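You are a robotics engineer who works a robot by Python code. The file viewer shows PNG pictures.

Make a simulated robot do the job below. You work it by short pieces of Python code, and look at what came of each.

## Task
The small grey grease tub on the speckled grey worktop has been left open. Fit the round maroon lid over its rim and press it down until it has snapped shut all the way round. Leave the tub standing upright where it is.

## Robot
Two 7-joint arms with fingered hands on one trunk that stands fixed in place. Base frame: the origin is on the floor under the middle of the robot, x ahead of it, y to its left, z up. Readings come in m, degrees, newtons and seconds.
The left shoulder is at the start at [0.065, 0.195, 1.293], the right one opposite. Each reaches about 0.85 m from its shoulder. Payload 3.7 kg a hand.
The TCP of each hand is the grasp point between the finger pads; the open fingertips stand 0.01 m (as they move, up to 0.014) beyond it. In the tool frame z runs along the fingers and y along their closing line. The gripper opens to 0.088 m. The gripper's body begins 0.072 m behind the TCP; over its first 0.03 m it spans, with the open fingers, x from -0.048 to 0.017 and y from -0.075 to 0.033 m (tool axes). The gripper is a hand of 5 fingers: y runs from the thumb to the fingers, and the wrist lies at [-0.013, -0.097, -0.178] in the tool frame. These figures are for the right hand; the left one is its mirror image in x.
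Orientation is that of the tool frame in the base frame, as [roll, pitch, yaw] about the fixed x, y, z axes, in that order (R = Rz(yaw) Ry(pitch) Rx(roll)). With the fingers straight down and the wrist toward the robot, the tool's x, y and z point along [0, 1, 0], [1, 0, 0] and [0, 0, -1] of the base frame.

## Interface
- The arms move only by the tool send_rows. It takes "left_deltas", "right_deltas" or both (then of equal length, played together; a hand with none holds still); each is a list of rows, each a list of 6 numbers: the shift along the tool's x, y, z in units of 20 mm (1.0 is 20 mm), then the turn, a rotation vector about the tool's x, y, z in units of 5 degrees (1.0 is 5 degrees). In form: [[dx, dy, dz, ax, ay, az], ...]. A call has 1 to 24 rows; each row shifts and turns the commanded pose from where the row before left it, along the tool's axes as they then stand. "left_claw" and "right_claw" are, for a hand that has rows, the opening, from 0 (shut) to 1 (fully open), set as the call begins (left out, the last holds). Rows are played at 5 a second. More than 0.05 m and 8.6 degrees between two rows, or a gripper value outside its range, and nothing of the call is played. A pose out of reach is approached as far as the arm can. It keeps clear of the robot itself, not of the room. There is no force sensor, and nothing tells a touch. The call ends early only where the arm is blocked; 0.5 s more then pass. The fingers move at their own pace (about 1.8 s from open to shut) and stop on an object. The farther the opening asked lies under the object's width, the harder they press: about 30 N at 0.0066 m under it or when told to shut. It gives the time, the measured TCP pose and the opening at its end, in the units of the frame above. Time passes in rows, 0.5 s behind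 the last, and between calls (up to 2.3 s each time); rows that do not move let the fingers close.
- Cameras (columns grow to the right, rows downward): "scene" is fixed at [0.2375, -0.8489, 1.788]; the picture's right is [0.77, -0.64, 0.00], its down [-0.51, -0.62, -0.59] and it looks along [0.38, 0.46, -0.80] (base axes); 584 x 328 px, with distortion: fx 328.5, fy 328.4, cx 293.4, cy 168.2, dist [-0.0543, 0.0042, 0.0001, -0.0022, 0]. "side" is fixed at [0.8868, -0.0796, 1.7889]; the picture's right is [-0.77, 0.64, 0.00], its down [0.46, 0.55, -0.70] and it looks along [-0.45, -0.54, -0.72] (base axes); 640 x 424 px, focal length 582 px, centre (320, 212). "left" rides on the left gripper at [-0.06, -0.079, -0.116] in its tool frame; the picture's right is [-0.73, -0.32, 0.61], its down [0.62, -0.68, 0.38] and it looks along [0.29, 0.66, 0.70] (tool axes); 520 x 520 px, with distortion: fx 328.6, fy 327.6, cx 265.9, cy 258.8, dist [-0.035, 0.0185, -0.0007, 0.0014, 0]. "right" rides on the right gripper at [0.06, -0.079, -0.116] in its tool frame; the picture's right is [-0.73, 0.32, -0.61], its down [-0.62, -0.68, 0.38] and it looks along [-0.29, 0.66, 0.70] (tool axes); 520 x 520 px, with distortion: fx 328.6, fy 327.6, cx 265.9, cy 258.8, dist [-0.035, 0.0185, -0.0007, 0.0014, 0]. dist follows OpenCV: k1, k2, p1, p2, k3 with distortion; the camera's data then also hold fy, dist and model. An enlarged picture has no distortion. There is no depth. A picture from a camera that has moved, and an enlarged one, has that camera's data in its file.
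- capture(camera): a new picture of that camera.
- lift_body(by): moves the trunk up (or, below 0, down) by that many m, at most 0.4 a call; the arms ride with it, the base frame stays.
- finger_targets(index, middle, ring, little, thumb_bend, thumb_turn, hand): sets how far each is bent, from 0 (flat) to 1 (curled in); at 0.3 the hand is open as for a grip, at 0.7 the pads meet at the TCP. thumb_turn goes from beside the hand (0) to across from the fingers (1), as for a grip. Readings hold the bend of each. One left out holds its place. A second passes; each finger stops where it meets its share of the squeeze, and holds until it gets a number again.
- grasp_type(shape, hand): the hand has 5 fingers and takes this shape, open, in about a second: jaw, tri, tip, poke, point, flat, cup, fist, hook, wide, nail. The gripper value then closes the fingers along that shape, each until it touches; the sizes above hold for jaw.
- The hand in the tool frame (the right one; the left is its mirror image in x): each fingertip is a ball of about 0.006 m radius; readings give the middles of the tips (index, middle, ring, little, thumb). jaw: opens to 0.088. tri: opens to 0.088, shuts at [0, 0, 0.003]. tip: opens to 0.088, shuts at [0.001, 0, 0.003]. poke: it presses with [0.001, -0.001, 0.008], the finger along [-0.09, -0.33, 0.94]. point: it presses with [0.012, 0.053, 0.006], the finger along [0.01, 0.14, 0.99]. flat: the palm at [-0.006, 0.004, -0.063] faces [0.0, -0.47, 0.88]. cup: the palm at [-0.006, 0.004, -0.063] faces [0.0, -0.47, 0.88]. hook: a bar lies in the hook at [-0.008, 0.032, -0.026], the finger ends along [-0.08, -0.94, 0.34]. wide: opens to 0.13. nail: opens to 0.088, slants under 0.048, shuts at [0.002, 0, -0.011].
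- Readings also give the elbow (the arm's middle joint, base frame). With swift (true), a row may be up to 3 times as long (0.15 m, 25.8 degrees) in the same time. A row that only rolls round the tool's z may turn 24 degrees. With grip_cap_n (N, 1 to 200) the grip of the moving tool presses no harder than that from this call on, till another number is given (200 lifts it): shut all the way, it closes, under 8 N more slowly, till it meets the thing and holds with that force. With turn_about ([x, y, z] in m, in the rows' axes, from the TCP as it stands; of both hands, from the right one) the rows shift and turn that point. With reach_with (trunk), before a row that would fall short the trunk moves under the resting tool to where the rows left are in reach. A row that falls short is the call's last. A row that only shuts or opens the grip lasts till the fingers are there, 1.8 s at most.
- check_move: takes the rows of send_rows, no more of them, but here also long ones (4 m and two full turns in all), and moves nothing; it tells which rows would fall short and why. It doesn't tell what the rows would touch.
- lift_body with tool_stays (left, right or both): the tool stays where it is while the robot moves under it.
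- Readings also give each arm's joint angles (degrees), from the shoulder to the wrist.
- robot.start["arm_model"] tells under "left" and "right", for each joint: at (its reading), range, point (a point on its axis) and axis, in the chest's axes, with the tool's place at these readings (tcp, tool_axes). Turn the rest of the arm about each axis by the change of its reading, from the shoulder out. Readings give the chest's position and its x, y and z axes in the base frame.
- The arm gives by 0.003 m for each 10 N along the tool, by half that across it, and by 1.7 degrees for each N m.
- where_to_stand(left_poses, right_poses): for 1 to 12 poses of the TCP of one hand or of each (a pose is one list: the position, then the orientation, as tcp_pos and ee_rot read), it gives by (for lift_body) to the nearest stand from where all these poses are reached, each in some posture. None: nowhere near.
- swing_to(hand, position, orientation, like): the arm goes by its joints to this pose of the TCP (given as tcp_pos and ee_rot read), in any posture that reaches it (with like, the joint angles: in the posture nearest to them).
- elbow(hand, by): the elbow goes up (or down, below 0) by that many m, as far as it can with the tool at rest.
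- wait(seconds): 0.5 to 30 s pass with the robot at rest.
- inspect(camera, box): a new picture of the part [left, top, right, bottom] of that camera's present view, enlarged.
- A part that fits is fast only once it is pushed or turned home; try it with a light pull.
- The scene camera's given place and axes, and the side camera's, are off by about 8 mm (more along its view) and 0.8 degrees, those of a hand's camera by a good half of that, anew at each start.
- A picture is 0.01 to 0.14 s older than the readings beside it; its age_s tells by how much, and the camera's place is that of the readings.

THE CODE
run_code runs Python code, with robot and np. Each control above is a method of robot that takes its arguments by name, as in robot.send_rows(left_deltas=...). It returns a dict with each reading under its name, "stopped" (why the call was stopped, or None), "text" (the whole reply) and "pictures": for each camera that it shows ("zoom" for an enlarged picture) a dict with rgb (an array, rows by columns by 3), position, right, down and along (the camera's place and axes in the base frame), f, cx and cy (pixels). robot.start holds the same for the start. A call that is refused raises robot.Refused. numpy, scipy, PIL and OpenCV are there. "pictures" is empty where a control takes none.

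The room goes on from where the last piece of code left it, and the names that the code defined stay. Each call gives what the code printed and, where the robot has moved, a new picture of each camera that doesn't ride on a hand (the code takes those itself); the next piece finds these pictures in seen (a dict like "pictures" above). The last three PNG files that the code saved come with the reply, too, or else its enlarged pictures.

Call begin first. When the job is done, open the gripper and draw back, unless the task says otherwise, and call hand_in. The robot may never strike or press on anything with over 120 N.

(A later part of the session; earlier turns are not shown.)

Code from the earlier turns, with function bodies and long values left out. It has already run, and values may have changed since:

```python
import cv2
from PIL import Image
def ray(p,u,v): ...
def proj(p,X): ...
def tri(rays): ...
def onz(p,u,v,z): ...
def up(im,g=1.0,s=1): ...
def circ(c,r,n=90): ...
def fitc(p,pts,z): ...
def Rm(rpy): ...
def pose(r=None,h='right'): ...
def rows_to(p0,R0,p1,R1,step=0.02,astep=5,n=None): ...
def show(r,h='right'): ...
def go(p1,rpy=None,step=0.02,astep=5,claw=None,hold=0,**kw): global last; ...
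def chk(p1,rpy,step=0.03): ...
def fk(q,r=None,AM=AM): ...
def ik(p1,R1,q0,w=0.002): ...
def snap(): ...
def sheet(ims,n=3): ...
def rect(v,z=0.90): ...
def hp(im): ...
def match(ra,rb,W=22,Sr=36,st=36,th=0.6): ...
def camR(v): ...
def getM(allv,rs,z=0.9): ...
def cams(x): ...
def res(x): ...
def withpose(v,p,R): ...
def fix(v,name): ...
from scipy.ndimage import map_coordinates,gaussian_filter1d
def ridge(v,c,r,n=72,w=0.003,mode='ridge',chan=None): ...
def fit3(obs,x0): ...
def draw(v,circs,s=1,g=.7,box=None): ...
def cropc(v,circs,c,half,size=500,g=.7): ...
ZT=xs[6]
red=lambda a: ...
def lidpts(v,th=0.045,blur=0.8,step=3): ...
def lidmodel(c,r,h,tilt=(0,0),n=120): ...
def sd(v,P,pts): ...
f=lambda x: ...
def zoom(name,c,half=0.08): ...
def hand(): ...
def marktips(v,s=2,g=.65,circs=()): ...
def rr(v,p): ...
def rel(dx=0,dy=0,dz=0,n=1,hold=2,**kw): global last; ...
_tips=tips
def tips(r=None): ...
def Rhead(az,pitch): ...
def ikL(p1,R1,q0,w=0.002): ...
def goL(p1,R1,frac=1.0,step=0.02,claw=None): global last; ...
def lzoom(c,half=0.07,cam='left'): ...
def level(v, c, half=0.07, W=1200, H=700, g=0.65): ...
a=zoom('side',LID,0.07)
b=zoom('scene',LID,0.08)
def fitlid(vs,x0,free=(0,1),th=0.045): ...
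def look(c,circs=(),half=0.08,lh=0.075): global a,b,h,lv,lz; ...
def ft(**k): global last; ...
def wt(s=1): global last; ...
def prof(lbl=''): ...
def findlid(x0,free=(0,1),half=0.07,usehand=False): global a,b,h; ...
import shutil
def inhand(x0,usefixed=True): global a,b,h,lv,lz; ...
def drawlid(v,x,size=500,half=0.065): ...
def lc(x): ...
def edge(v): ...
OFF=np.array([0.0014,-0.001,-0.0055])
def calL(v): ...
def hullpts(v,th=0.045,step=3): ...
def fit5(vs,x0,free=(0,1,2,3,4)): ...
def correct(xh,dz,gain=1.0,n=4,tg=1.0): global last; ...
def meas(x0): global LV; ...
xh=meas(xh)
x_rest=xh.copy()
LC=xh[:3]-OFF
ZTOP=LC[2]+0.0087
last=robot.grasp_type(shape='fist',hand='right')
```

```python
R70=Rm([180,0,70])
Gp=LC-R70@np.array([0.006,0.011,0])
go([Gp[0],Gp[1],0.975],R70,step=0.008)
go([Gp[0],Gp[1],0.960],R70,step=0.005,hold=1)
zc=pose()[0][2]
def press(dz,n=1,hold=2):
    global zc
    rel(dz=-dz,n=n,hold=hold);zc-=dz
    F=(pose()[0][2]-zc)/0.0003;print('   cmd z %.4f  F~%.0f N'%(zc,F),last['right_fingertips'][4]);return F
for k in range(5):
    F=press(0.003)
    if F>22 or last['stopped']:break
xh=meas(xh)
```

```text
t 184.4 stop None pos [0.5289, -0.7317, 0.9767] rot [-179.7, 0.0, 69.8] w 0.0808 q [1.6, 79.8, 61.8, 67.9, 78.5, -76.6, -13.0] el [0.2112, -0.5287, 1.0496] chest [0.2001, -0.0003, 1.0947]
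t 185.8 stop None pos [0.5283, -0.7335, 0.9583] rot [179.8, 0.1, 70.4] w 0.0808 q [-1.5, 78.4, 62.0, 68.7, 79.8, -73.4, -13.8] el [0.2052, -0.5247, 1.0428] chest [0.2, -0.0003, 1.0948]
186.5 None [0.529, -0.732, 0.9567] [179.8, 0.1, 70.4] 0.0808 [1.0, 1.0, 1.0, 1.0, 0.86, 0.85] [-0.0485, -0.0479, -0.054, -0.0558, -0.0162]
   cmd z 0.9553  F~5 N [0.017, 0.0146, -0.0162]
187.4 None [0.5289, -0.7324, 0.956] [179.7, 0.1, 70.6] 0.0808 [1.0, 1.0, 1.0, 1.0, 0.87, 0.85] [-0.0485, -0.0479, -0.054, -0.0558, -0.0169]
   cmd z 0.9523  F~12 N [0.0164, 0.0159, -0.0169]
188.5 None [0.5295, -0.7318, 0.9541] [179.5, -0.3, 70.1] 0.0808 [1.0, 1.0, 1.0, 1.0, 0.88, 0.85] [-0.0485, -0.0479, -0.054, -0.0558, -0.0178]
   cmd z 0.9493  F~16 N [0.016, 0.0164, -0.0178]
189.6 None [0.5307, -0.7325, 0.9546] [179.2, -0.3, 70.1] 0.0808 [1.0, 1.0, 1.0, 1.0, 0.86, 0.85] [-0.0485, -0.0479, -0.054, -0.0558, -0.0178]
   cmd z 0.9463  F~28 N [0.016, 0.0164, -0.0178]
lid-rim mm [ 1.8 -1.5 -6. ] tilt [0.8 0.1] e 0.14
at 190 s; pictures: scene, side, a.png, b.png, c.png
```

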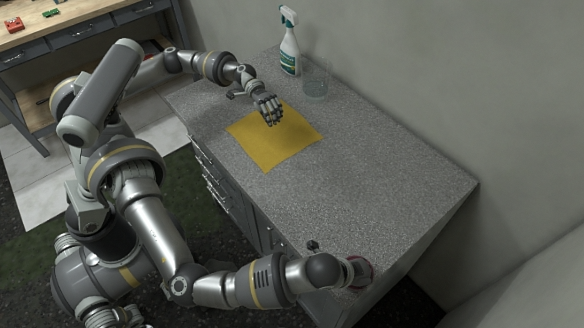

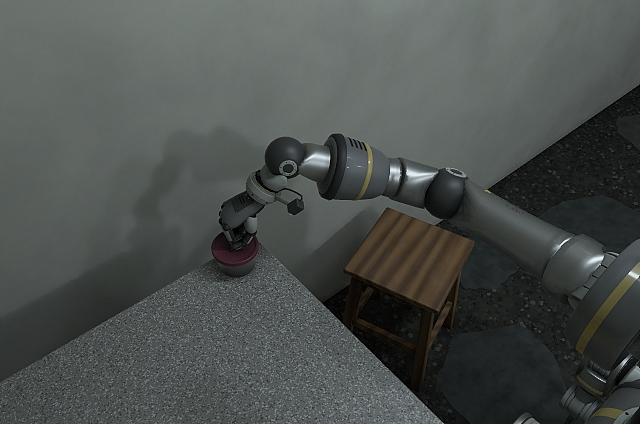

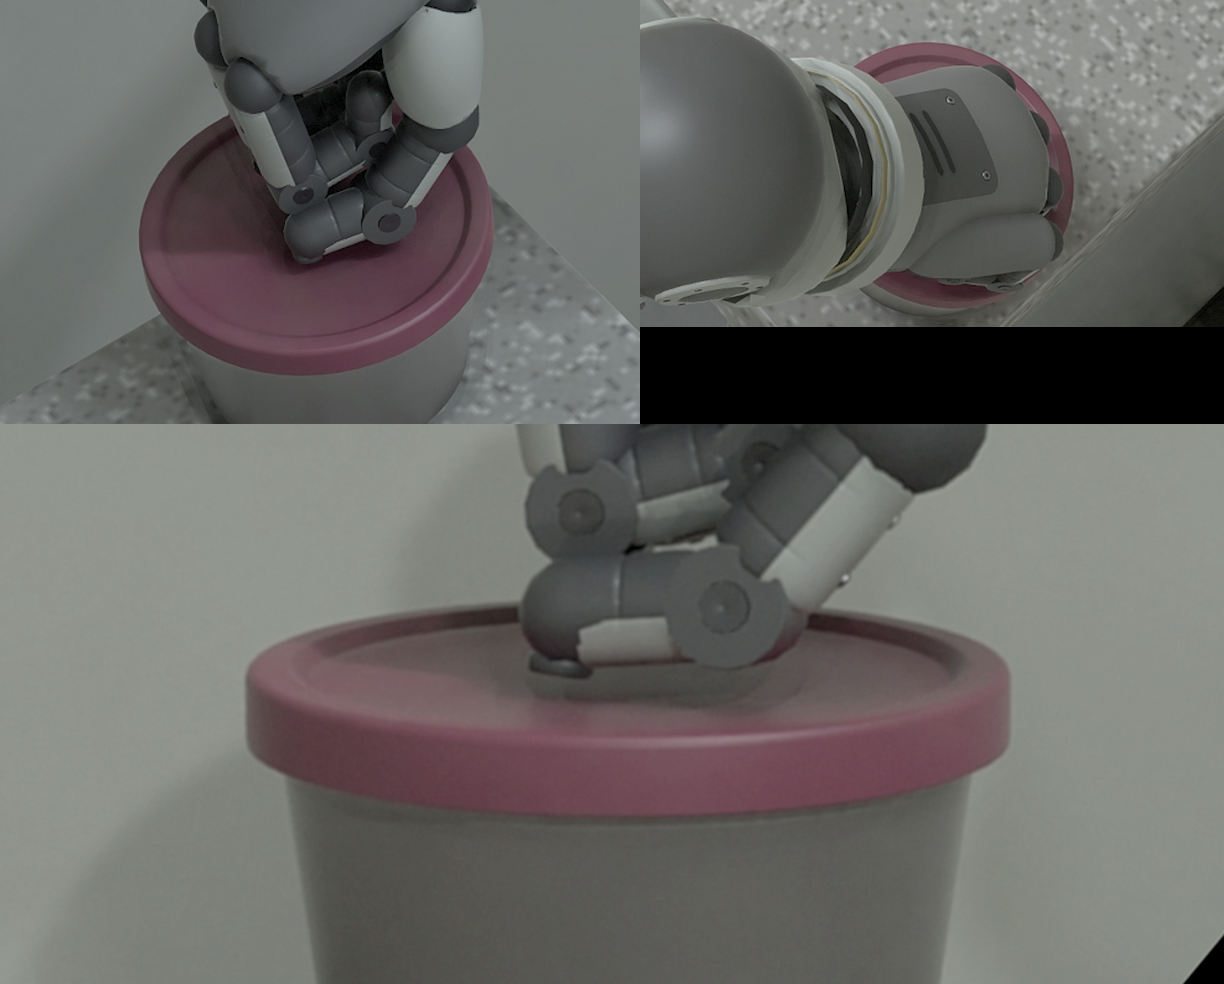

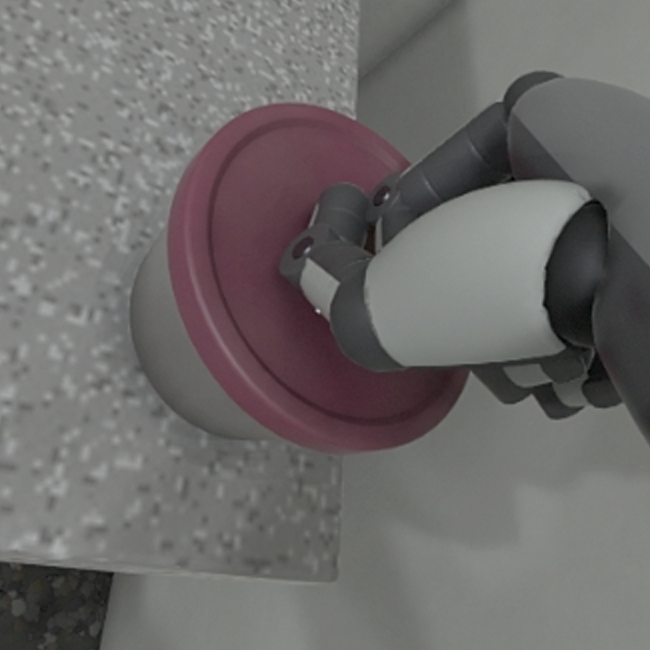

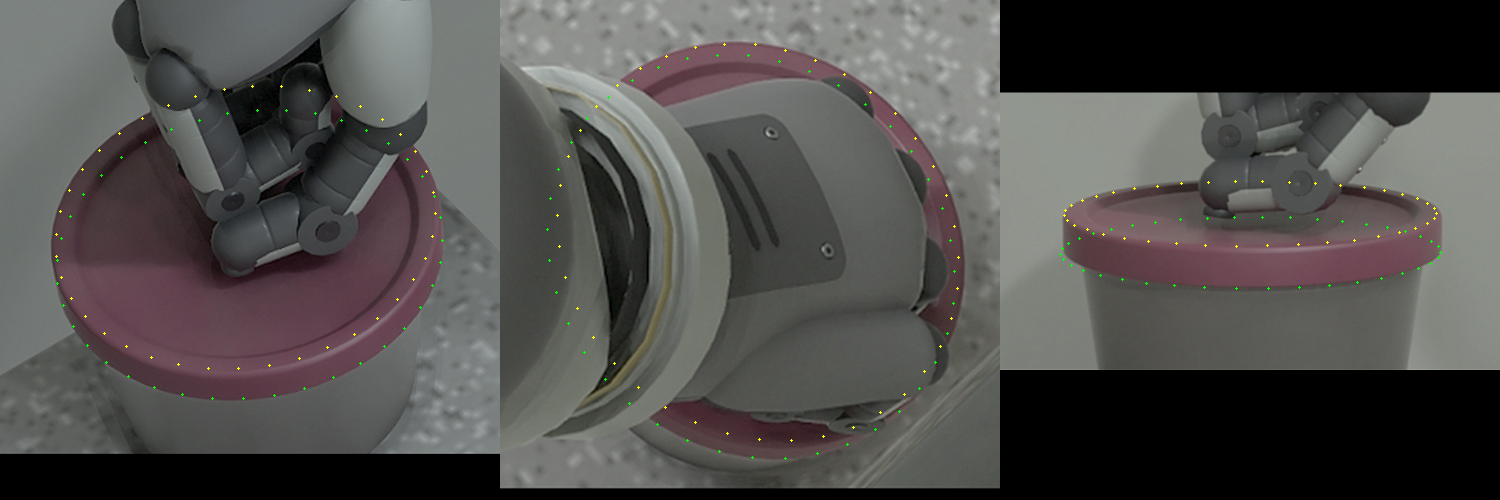

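```python
def sideview():
    c=np.array([xh[0],xh[1],ZT+0.03])-OFF
    z=lzoom(c,0.062);return level(z,c,0.055,W=1100,H=900)
def heights(v):
    im=v['rgb'].astype(float);red=(im[...,0]-im[...,1]);g=im.mean(2)
    m=cv2.GaussianBlur(red,(0,0),1.5)>14
    cols=np.where(m.sum(0)>20)[0];xc=(cols.min()+cols.max())//2
    out=[]
    for dx in (-300,0,300):
        pr=gaussian_filter1d(red[:,xc+dx-15:xc+dx+16].mean(1),2,order=1);yb=np.argmin(pr)
        y=yb+0.5*(pr[yb-1]-pr[yb+1])/(pr[yb-1]-2*pr[yb]+pr[yb+1]);out.append(y)
    pr=gaussian_filter1d(g[:,xc+20-40:xc+20+41].mean(1),2,order=1);k0=int(out[1])+380;yb=k0+np.argmax(pr[k0:k0+140])
    ybase=yb+0.5*(pr[yb-1]-pr[yb+1])/(pr[yb-1]-2*pr[yb]+pr[yb+1])
    print('   lid lower edge above tub base (mm, picture):',((ybase-np.array(out))/10).round(2),'xc',xc,'base',round(ybase,1))
sv=[sideview()];heights(sv[-1])
for k in range(4):
    F=press(0.003)
    sv.append(sideview());heights(sv[-1])
    if F>50 or last['stopped']:break
xh=meas(xh)
Image.fromarray(cv2.resize(np.hstack([up(sv[0]['rgb'],.65),up(sv[-1]['rgb'],.65)]),None,fx=.7,fy=.7)).save('c.png')
```

```text
lid lower edge above tub base (mm, picture): [47.06 44.79 47.22] xc 589 base 774.4
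190.6 None [0.5308, -0.732, 0.9543] [178.8, -0.4, 70.1] 0.0808 [1.0, 1.0, 1.0, 1.0, 0.86, 0.85] [-0.0485, -0.0479, -0.054, -0.0558, -0.0178]
   cmd z 0.9433  F~37 N [0.016, 0.0164, -0.0178]
   lid lower edge above tub base (mm, picture): [47.06 44.78 47.23] xc 587 base 774.9
191.5 None [0.5304, -0.7327, 0.9549] [178.6, -0.3, 70.2] 0.0808 [1.0, 1.0, 1.0, 1.0, 0.86, 0.85] [-0.0485, -0.0479, -0.054, -0.0558, -0.0178]
   cmd z 0.9403  F~49 N [0.016, 0.0164, -0.0178]
   lid lower edge above tub base (mm, picture): [46.92 44.65 47.11] xc 587 base 750.1
192.3 None [0.5305, -0.7327, 0.9546] [178.3, -0.6, 70.1] 0.0808 [1.0, 1.0, 1.0, 1.0, 0.87, 0.85] [-0.0485, -0.0479, -0.054, -0.0558, -0.0178]
   cmd z 0.9373  F~58 N [0.016, 0.0164, -0.0178]
   lid lower edge above tub base (mm, picture): [46.93 44.61 47.08] xc 587 base 750.0
lid-rim mm [ 3.   1.1 -3.2] tilt [0.7 0.2] e 0.17
at 192 s; pictures: scene, side, a.png, b.png, c.png
```

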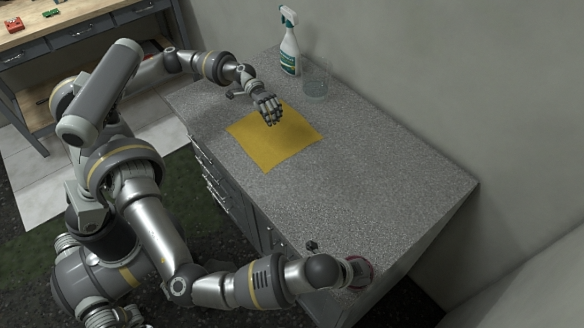

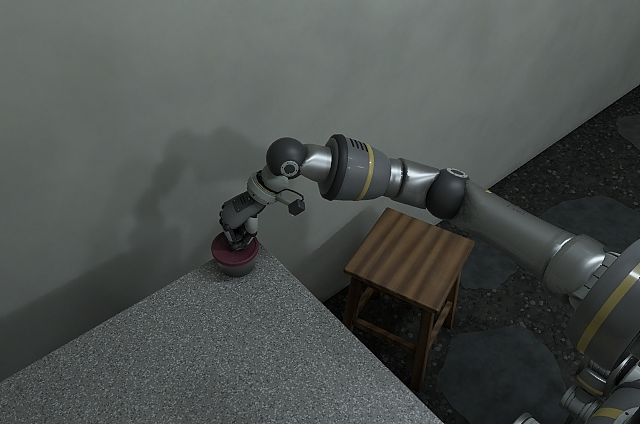

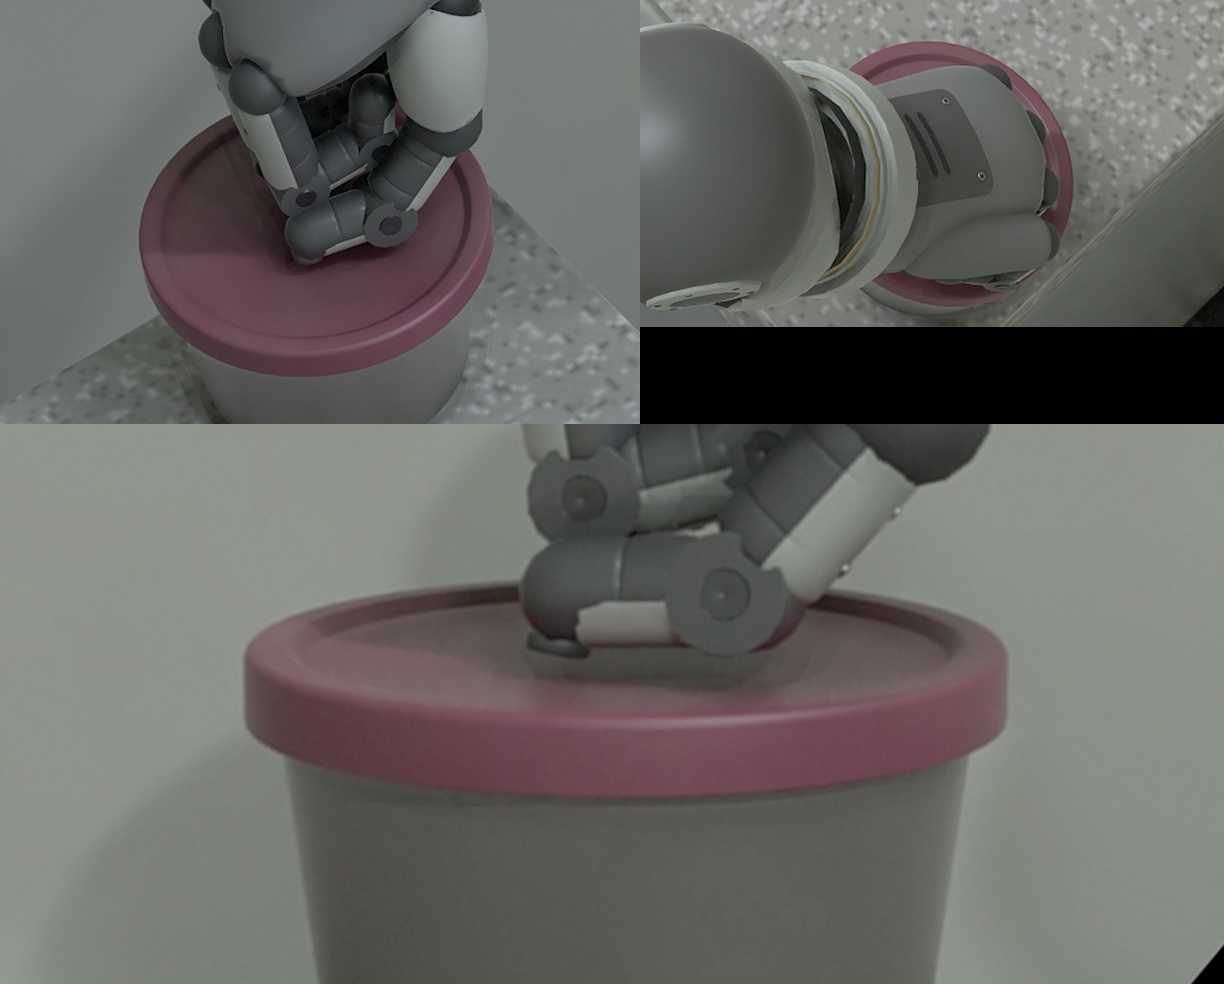

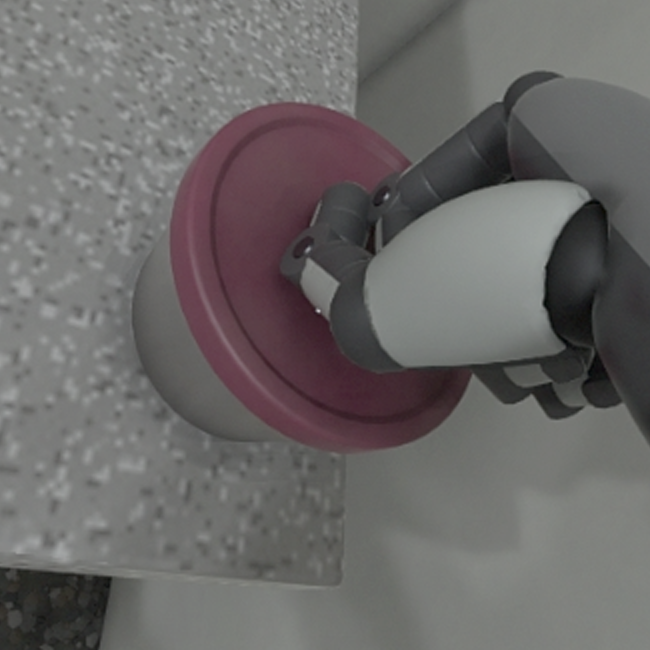

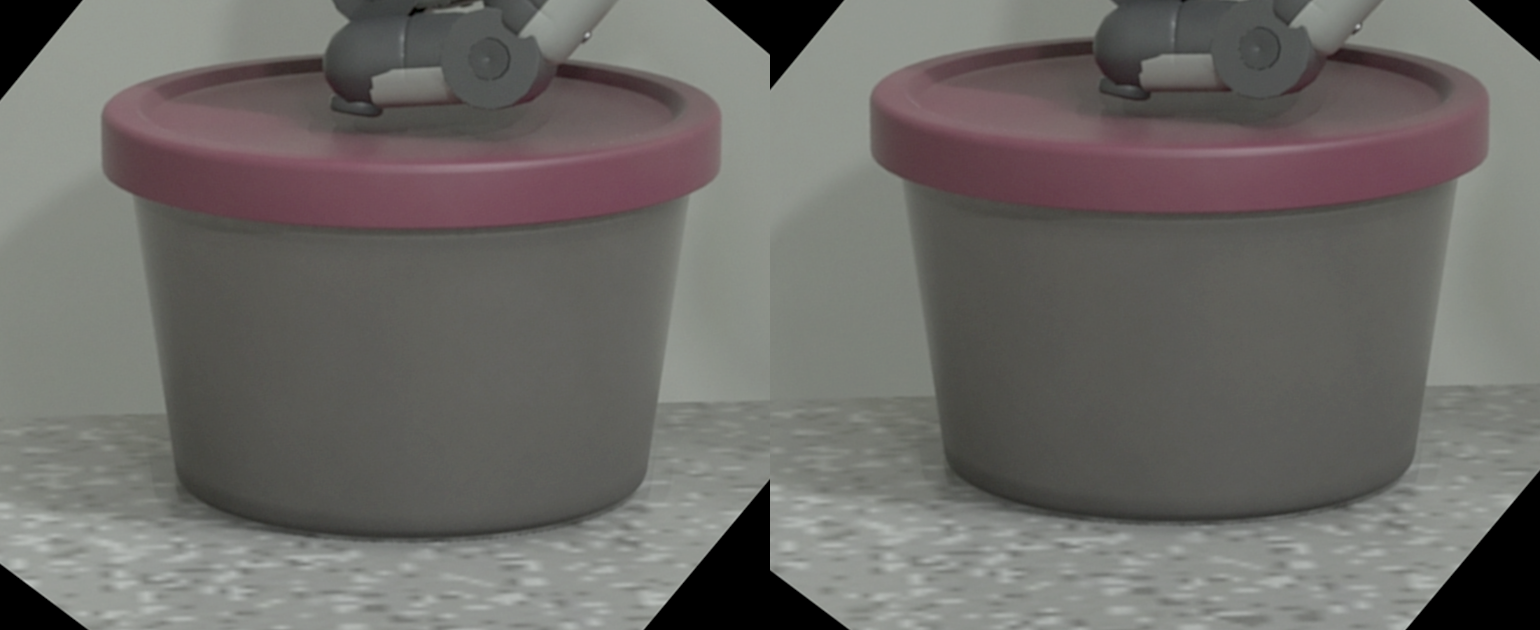

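```python
rel(dz=0.018,n=6,hold=1)
rel(dz=0.04,n=5,hold=1)
sv.append(sideview());heights(sv[-1])
def fixedfit(x0):
    global a,b
    a=zoom('side',x0[:3],0.075);b=zoom('scene',x0[:3],0.09)
    x0=np.array(x0);x0[2]=x_rest[2];x0[3:]=0
    return fit5([a,b],x0,(0,1))
xh=fixedfit(xh)
last=robot.grasp_type(shape='jaw',hand='right')
rel(hold=2,right_claw=0.70)
print(last['right_fingertips'])
LC=xh[:3]-OFF
for yw in (85,25,-35):
    print(yw,robot.check_move(right_deltas=rows_to(*pose(),np.array([LC[0],LC[1],1.0]),Rm([180,0,yw]),0.03,8)+rows_to(np.array([LC[0],LC[1],1.0]),Rm([180,0,yw]),np.array([LC[0],LC[1],0.955]),Rm([180,0,yw]),0.03,8))['text'])
look(LC+[0,0,0.02],lh=0.09)
```

```text
194.2 None [0.5306, -0.7324, 0.9619] [179.5, -0.3, 70.0] 0.0808 [1.0, 1.0, 1.0, 1.0, 0.78, 0.85] [-0.0485, -0.0479, -0.054, -0.0558, -0.0107]
195.9 None [0.5292, -0.7321, 0.9953] [179.9, -0.1, 70.0] 0.0808 [1.0, 1.0, 1.0, 1.0, 0.86, 0.85] [-0.0485, -0.0479, -0.054, -0.0558, -0.0156]
   lid lower edge above tub base (mm, picture): [47.39 44.87 47.08] xc 665 base 766.2
lid-rim mm [-4.3  0.9 -6.4] tilt [0. 0.] e 0.09
198.3 None [0.5292, -0.732, 0.9949] [179.9, -0.1, 70.0] 0.0633 [0.42, 0.42, 0.42, 0.42, 0.41, 0.99] [0.0038, 0.0028, -0.0001, -0.011, 0.0029]
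[[0.0049, 0.0376, 0.0038], [-0.0081, 0.0366, 0.0028], [-0.0237, 0.0382, -0.0001], [-0.0355, 0.0394, -0.011], [-0.0004, -0.0371, 0.0029]]
85 every row is in reach
right fingertips at the last pose, as now bent (base frame): [[0.577, -0.729, 0.952], [0.576, -0.742, 0.953], [0.576, -0.757, 0.956], [0.575, -0.77, 0.967], [0.503, -0.727, 0.953]]
25 every row is in reach
right fingertips at the last pose, as now bent (base frame): [[0.56, -0.762, 0.952], [0.547, -0.768, 0.953], [0.535, -0.775, 0.956], [0.524, -0.781, 0.967], [0.524, -0.697, 0.953]]
-35 every row is in reach
right fingertips at the last pose, as now bent (base frame): [[0.523, -0.764, 0.952], [0.511, -0.756, 0.953], [0.499, -0.748, 0.956], [0.488, -0.742, 0.967], [0.561, -0.7, 0.953]]
at 198 s; pictures: scene, side, a.png, b.png
```

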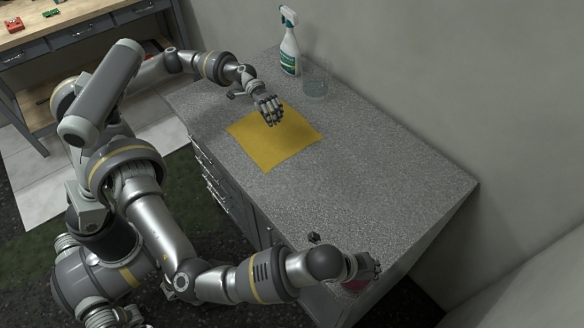

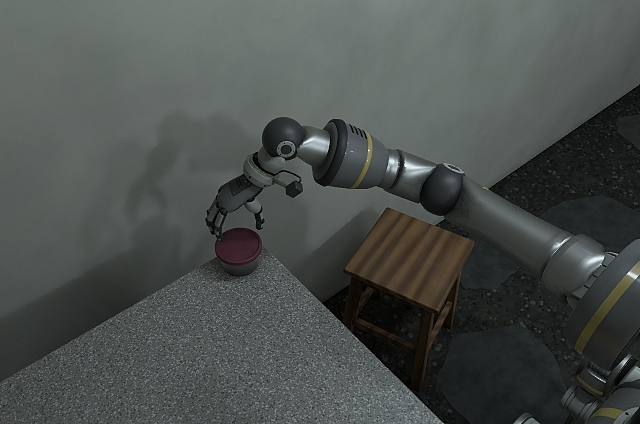

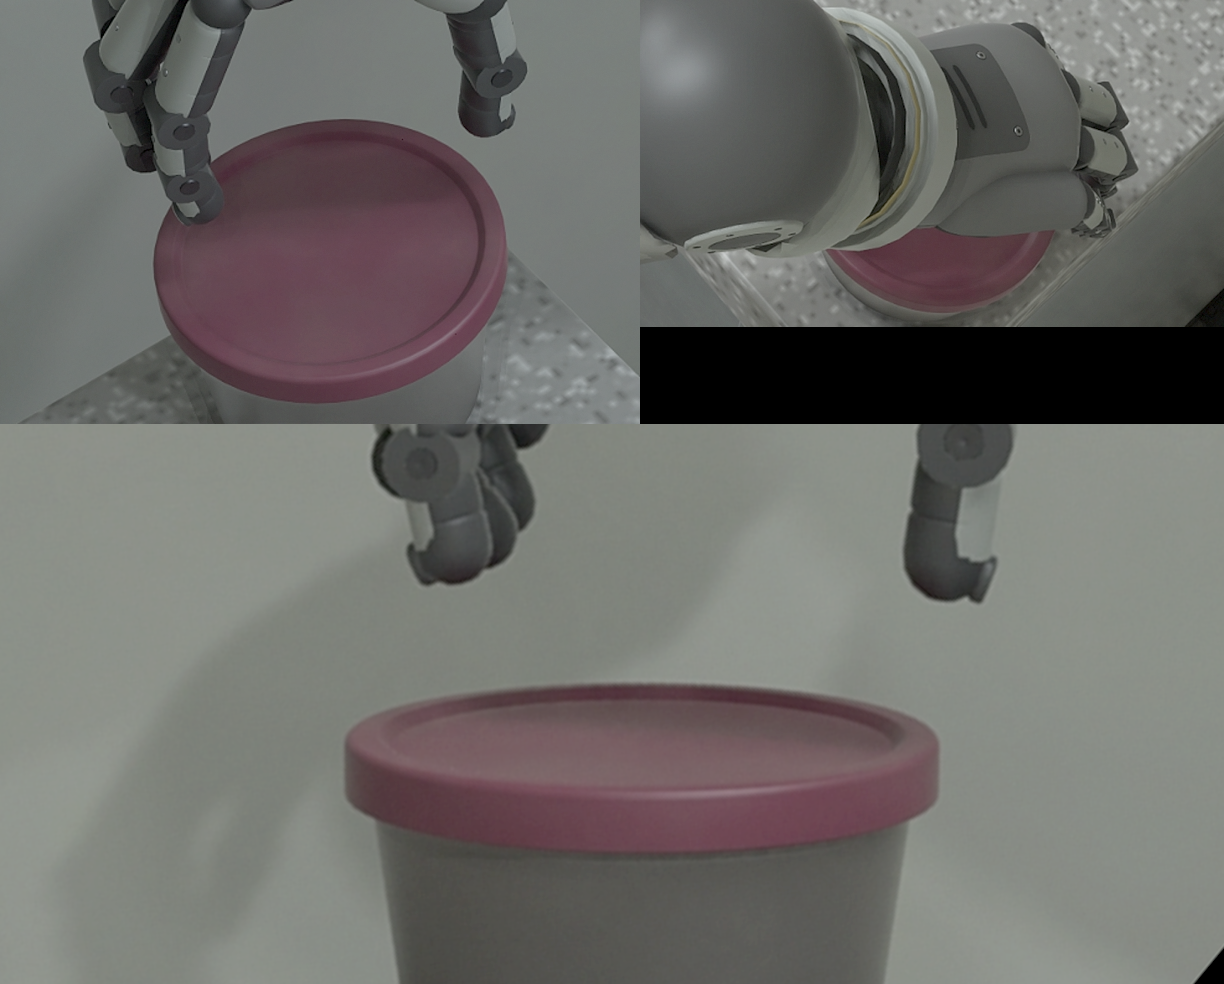

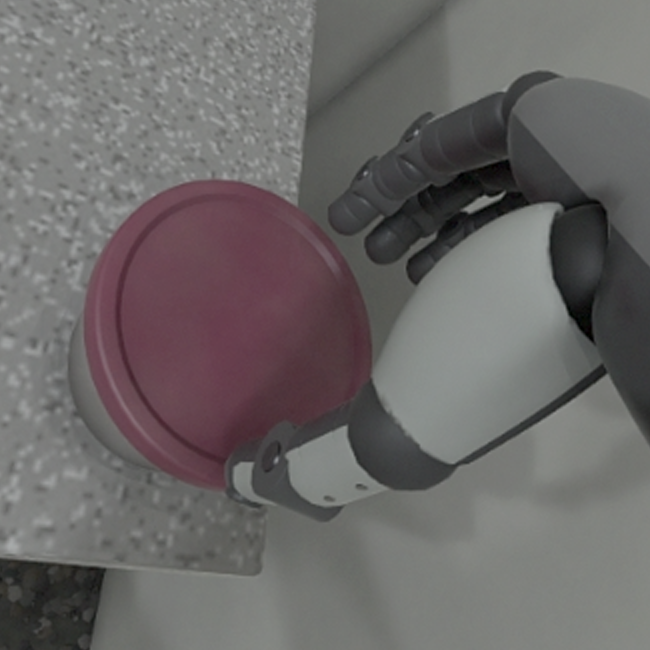

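```python
rel(hold=1,right_claw=0.66)
def rimpress(yw,Fmax=36):
    global zc,xh,LC
    R=Rm([180,0,yw]);Gp=LC-R@np.array([-0.003,0,0])
    go([Gp[0],Gp[1],0.992],R,step=0.01,astep=6)
    go([Gp[0],Gp[1],0.978],R,step=0.005,hold=1)
    zc=pose()[0][2];z0=zc
    F=press(0.008,n=3,hold=1)
    for k in range(5):
        F=press(0.003,hold=1)
        if F>Fmax or last['stopped'] or pose()[0][2]<0.964:break
    print(last['right_fingertips'])
    look(LC+[0,0,0.012],lh=0.08)
    rel(dz=z0-zc,n=6,hold=0);rel(dz=0.016,n=2,hold=1)
    xh=fixedfit(xh);LC=xh[:3]-OFF
    sv.append(sideview());heights(sv[-1])
rimpress(85)
```

```text
199.4 None [0.5292, -0.732, 0.9949] [179.9, -0.1, 70.0] 0.0591 [0.44, 0.44, 0.43, 0.44, 0.43, 0.99] [0.0036, 0.0032, 0.0005, -0.0112, 0.0027]
t 200.3 stop None pos [0.5396, -0.7267, 0.994] rot [180.0, -0.1, 85.3] w 0.0574 q [1.4, 85.8, 59.2, 57.8, 92.5, -78.4, -32.2] el [0.2295, -0.5298, 1.0742] chest [0.2008, -0.0001, 1.0943]
t 201.5 stop None pos [0.5373, -0.7262, 0.9761] rot [179.9, -0.2, 84.8] w 0.0574 q [0.9, 84.3, 57.9, 59.3, 92.4, -76.3, -31.6] el [0.2258, -0.5294, 1.0658] chest [0.2008, -0.0001, 1.0943]
202.8 None [0.5405, -0.7275, 0.9748] [179.6, 0.1, 84.8] 0.0603 [0.44, 0.44, 0.43, 0.44, 0.41, 0.99] [0.0036, 0.0033, 0.0005, -0.0112, 0.0026]
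   cmd z 0.9681  F~22 N [0.0001, -0.0359, 0.0026]
203.7 None [0.5406, -0.7266, 0.9764] [179.8, 0.1, 84.9] 0.0511 [0.48, 0.46, 0.43, 0.44, 0.46, 1.0] [0.004, 0.0023, 0.0005, -0.0112, 0.0025]
   cmd z 0.9651  F~38 N [-0.0012, -0.031, 0.0025]
[[0.0053, 0.0298, 0.004], [-0.0099, 0.0321, 0.0023], [-0.0232, 0.0358, 0.0005], [-0.0359, 0.0373, -0.0112], [-0.0012, -0.031, 0.0025]]
205.4 None [0.5394, -0.7264, 0.9767] [179.9, -0.1, 84.8] 0.0571 [0.44, 0.44, 0.43, 0.44, 0.44, 0.99] [0.0024, 0.0025, 0.0005, -0.0112, 0.0035]
206.2 None [0.5397, -0.7269, 0.9936] [179.9, -0.1, 84.8] 0.0577 [0.44, 0.44, 0.43, 0.44, 0.44, 0.99] [0.0024, 0.0025, 0.0005, -0.0112, 0.0028]
lid-rim mm [-4.2  0.9 -6.4] tilt [0. 0.] e 0.1
   lid lower edge above tub base (mm, picture): [47.23 44.96 47.38] xc 584 base 761.8
at 206 s; pictures: scene, side, a.png, b.png
```

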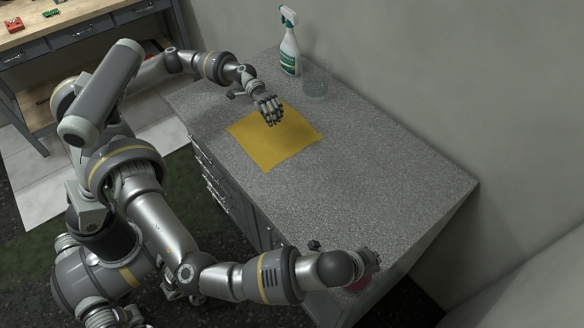

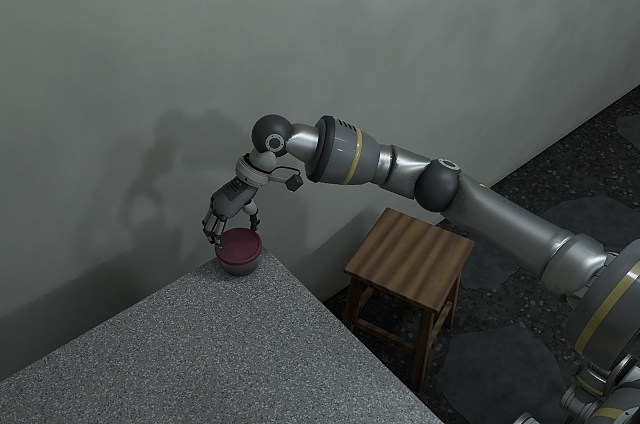

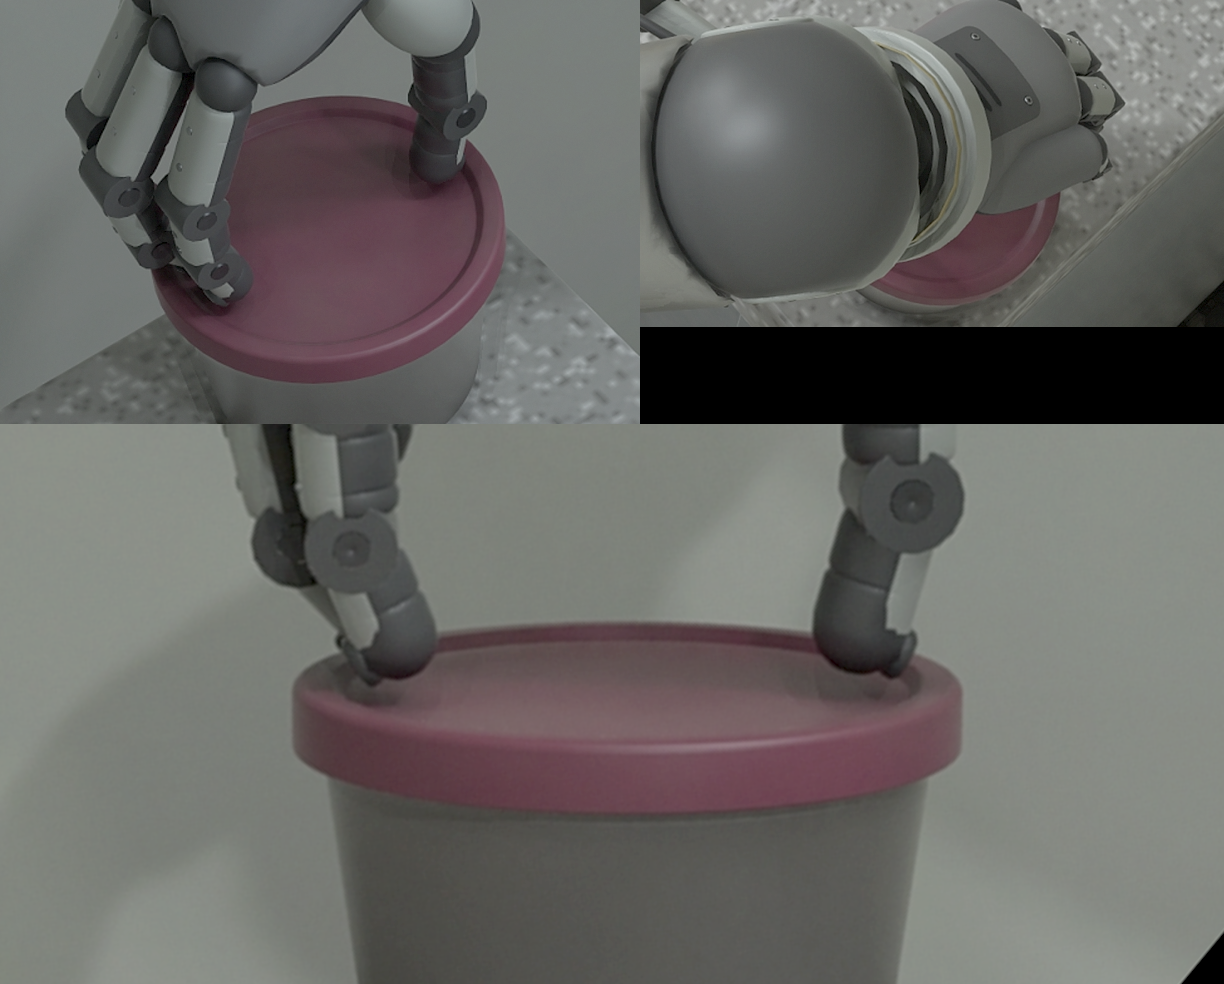

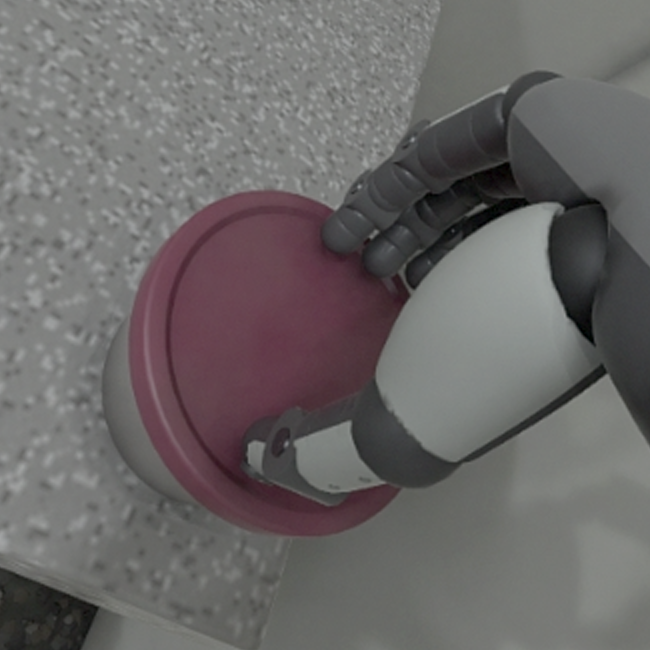

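```python
rimpress(25,Fmax=33);shutil.copy('a.png','c.png')
if not last['stopped']: rimpress(-35,Fmax=33)
```

```text
t 208.7 stop None pos [0.5416, -0.7281, 0.9901] rot [179.8, -0.1, 25.0] w 0.0577 q [-2.4, 83.6, 58.7, 78.9, 53.7, -83.8, 44.0] el [0.2205, -0.5293, 1.0658] chest [0.1987, 0.0012, 1.0956]
t 209.7 stop None pos [0.5411, -0.7287, 0.9794] rot [-179.8, 0.1, 25.1] w 0.0577 q [-2.8, 83.1, 57.6, 79.0, 53.9, -82.6, 44.4] el [0.2212, -0.5283, 1.0606] chest [0.1986, 0.0012, 1.0957]
210.7 None [0.5415, -0.7284, 0.9742] [179.7, -0.1, 25.1] 0.0573 [0.44, 0.43, 0.43, 0.44, 0.44, 0.99] [0.0032, 0.0027, 0.0005, -0.0112, 0.0025]
   cmd z 0.9714  F~9 N [0.0009, -0.0353, 0.0025]
211.2 None [0.5413, -0.7287, 0.9742] [179.6, -0.1, 25.1] 0.0579 [0.43, 0.44, 0.43, 0.44, 0.44, 0.99] [0.0032, 0.0031, 0.0005, -0.0112, 0.002]
   cmd z 0.9684  F~19 N [0.0, -0.036, 0.002]
212.1 None [0.5432, -0.7278, 0.9745] [179.5, -0.1, 25.1] 0.0577 [0.43, 0.44, 0.43, 0.44, 0.44, 1.0] [0.0032, 0.0031, 0.0005, -0.0112, 0.0018]
   cmd z 0.9654  F~30 N [-0.0011, -0.0354, 0.0018]
212.7 None [0.543, -0.7278, 0.9749] [179.3, -0.2, 25.2] 0.0597 [0.44, 0.44, 0.43, 0.44, 0.42, 0.99] [0.0032, 0.0031, 0.0005, -0.0112, 0.0033]
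   cmd z 0.9624  F~42 N [0.0002, -0.0354, 0.0033]
[[0.0044, 0.035, 0.0032], [-0.0088, 0.0354, 0.0031], [-0.0232, 0.0358, 0.0005], [-0.0359, 0.0373, -0.0112], [0.0002, -0.0354, 0.0033]]
214.4 None [0.5423, -0.7272, 0.9788] [-180.0, 0.0, 25.1] 0.0579 [0.44, 0.43, 0.43, 0.44, 0.44, 0.99] [0.0032, 0.0031, 0.0005, -0.0112, 0.0024]
215.2 None [0.5397, -0.7278, 0.9957] [-179.9, 0.1, 25.1] 0.0579 [0.44, 0.44, 0.43, 0.44, 0.44, 0.99] [0.0032, 0.0039, 0.0005, -0.0112, 0.0024]
lid-rim mm [-3.4  1.4 -6.4] tilt [0. 0.] e 0.11
   lid lower edge above tub base (mm, picture): [46.52 44.15 46.57] xc 588 base 764.4
t 217.8 stop None pos [0.5423, -0.7307, 0.991] rot [-179.9, -0.1, -35.1] w 0.0579 q [-12.7, 105.0, 48.2, 58.2, 62.3, -102.8, 99.1] el [0.3122, -0.5114, 1.1403] chest [0.2021, -0.0005, 1.0918]
t 218.8 stop None pos [0.5426, -0.7297, 0.9786] rot [-179.8, -0.1, -34.9] w 0.0579 q [-13.8, 104.4, 47.8, 59.1, 62.7, -101.6, 100.3] el [0.3096, -0.5111, 1.1352] chest [0.202, -0.0005, 1.0919]
220.0 None [0.5428, -0.7301, 0.9764] [179.7, 0.2, -35.0] 0.0578 [0.44, 0.44, 0.43, 0.44, 0.44, 0.99] [0.0032, 0.0026, 0.0005, -0.0112, 0.0024]
   cmd z 0.9706  F~19 N [0.0001, -0.0359, 0.0024]
220.9 None [0.5423, -0.7298, 0.9767] [179.8, 0.0, -35.1] 0.0614 [0.44, 0.44, 0.43, 0.44, 0.41, 0.99] [0.0032, 0.0026, 0.0005, -0.0112, 0.002]
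   cmd z 0.9676  F~30 N [0.0004, -0.0367, 0.002]
221.8 None [0.543, -0.7301, 0.9752] [179.5, -0.3, -35.0] 0.0569 [0.44, 0.43, 0.43, 0.44, 0.46, 0.99] [0.0032, 0.0021, 0.0005, -0.0112, 0.0021]
   cmd z 0.9646  F~35 N [-0.0003, -0.0354, 0.0021]
[[0.0044, 0.035, 0.0032], [-0.0088, 0.0359, 0.0021], [-0.0232, 0.0358, 0.0005], [-0.0359, 0.0373, -0.0112], [-0.0003, -0.0354, 0.0021]]
223.5 None [0.545, -0.7309, 0.9777] [179.9, 0.2, -35.0] 0.0572 [0.44, 0.45, 0.43, 0.44, 0.44, 0.99] [0.0032, 0.0029, 0.0005, -0.0112, 0.0016]
224.4 None [0.5426, -0.7328, 0.9925] [179.9, 0.2, -35.0] 0.0577 [0.44, 0.44, 0.43, 0.44, 0.44, 0.99] [0.0032, 0.0033, 0.0005, -0.0112, 0.0016]
lid-rim mm [-3.1  3.  -6.4] tilt [0. 0.] e 0.1
   lid lower edge above tub base (mm, picture): [46.42 44.25 46.78] xc 584 base 758.2
at 224 s; pictures: scene, side, c.png, a.png, b.png
```

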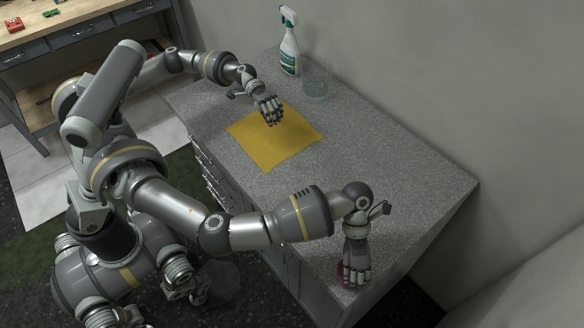

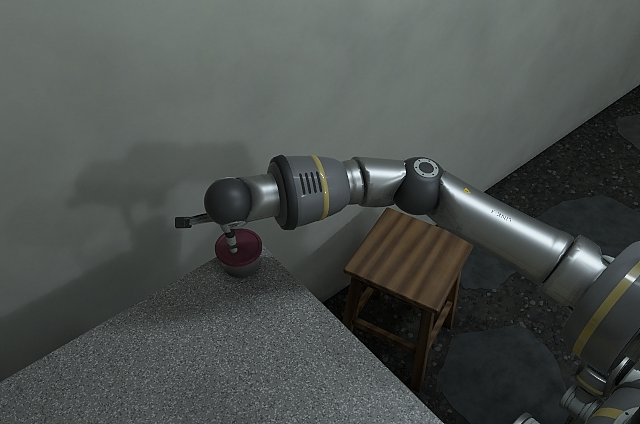

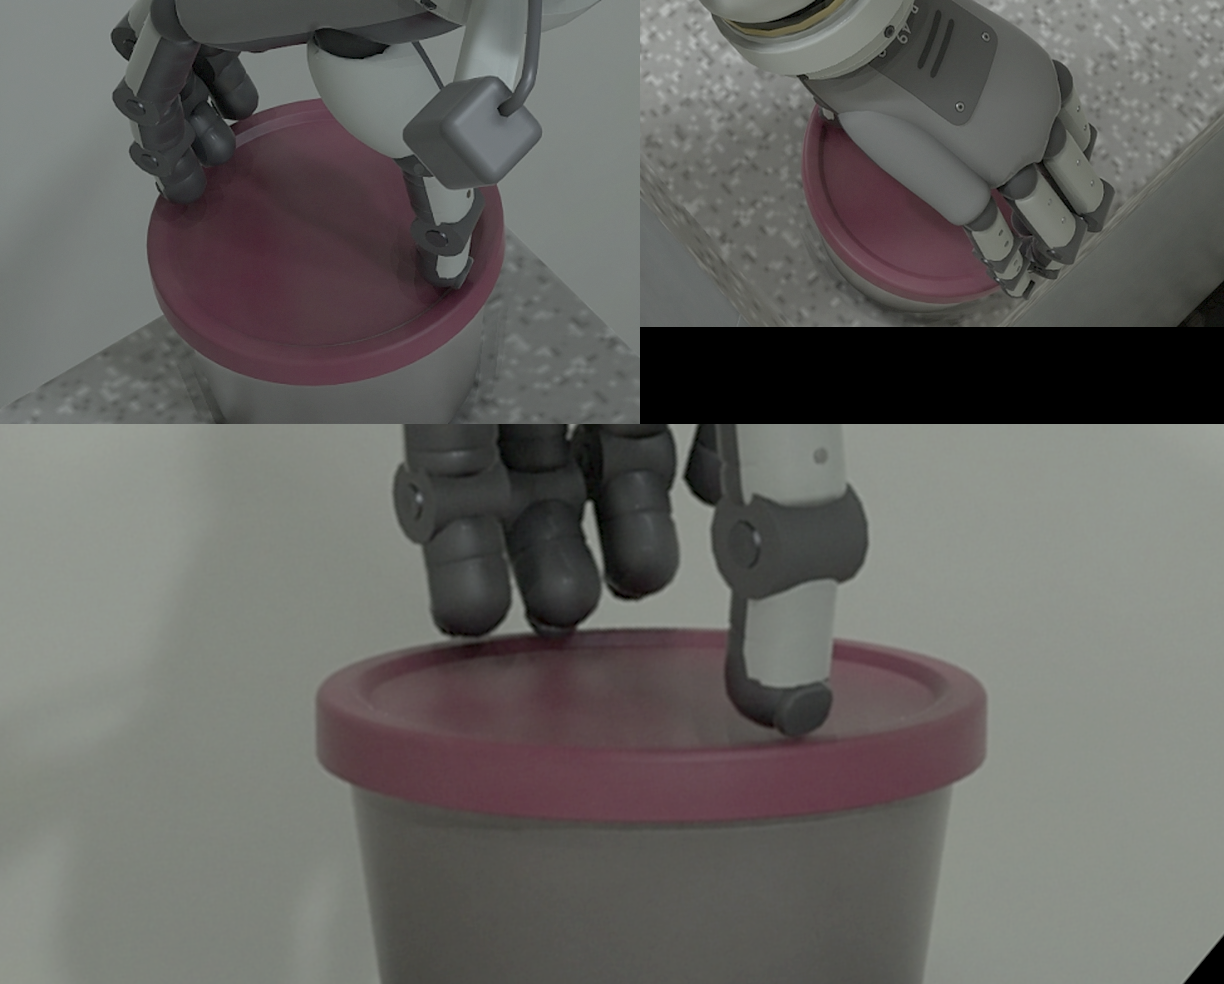

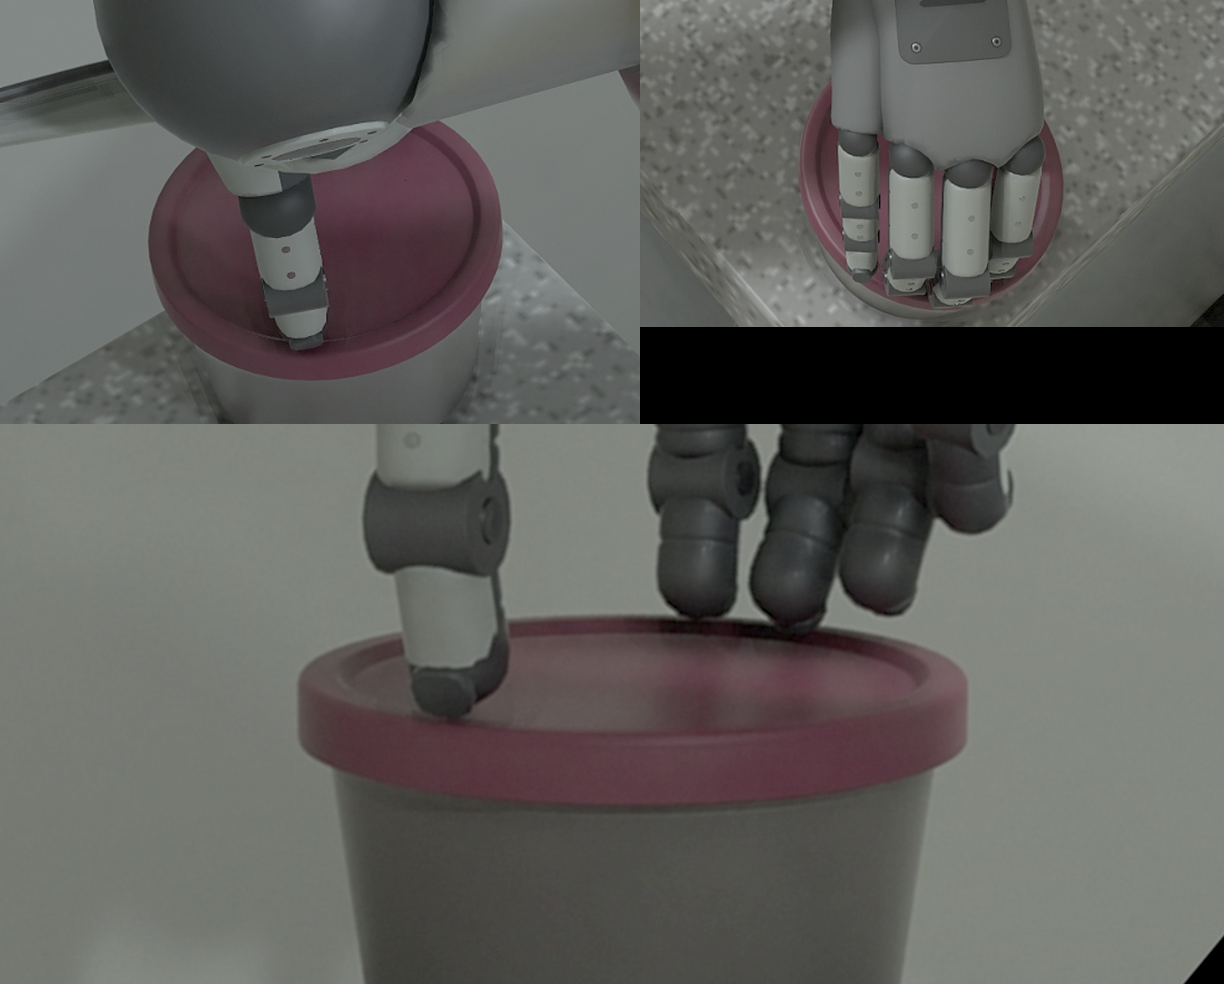

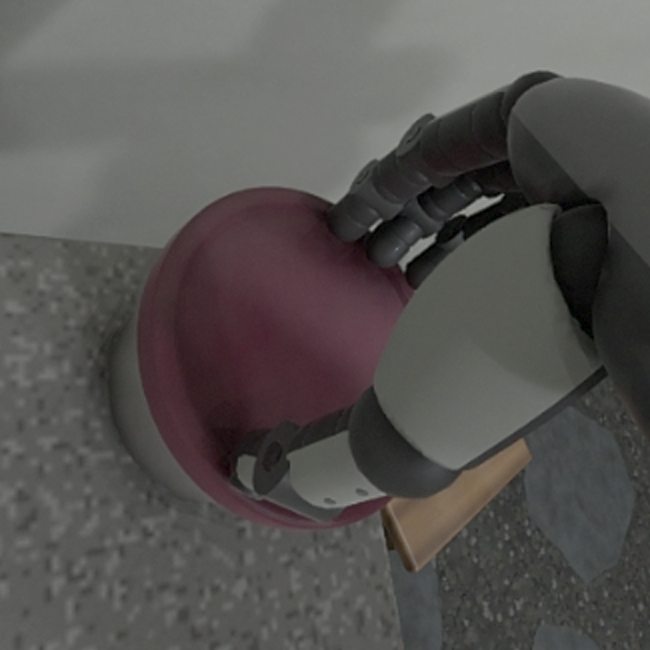

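```python
R85=Rm([180,0,85]);Gp=LC-R85@np.array([-0.0045,0.0,0])
go([Gp[0],Gp[1],1.0],R85,step=0.01,astep=7)
last=robot.grasp_type(shape='wide',hand='right')
rel(hold=2,right_claw=0.80)
go([Gp[0],Gp[1],0.975],R85,step=0.007,hold=1)
p=pose()[0];rel(dx=(Gp[0]-p[0])*.7,dy=(Gp[1]-p[1])*.7,dz=0.9575-p[2],n=4)
print(_tips().round(4),LC)
look(LC+[0,0,-0.005],lh=0.08)
```

```text
t 228.4 stop None pos [0.539, -0.7202, 1.0004] rot [179.8, 0.3, 85.5] w 0.0577 q [12.2, 84.3, 54.3, 61.0, 87.9, -81.6, -30.1] el [0.2312, -0.5319, 1.0637] chest [0.2033, -0.0005, 1.0899]
231.2 None [0.5391, -0.7202, 1.0002] [179.9, 0.3, 85.2] 0.1046 [0.25, 0.25, 0.24, 0.17, 0.0, 1.0] [-0.0032, -0.0011, -0.005, -0.0216, -0.0031]
t 232.5 stop None pos [0.5435, -0.7218, 0.976] rot [-179.9, 0.0, 84.8] w 0.104 q [11.3, 83.3, 51.6, 60.8, 89.1, -78.5, -30.3] el [0.2309, -0.5277, 1.0561] chest [0.2033, -0.0004, 1.0899]
233.8 None [0.5417, -0.723, 0.957] [-179.9, 0.0, 84.8] 0.104 [0.25, 0.25, 0.24, 0.17, 0.0, 1.0] [-0.0024, -0.0011, -0.005, -0.0216, -0.0031]
[[ 0.5989 -0.7227  0.9593]
 [ 0.5988 -0.737   0.958 ]
 [ 0.5975 -0.7516  0.9619]
 [ 0.5943 -0.7634  0.9785]
 [ 0.4837 -0.7175  0.9602]] [ 0.53997066 -0.72705074  0.95458362]
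at 234 s; pictures: scene, side, a.png, b.png
```

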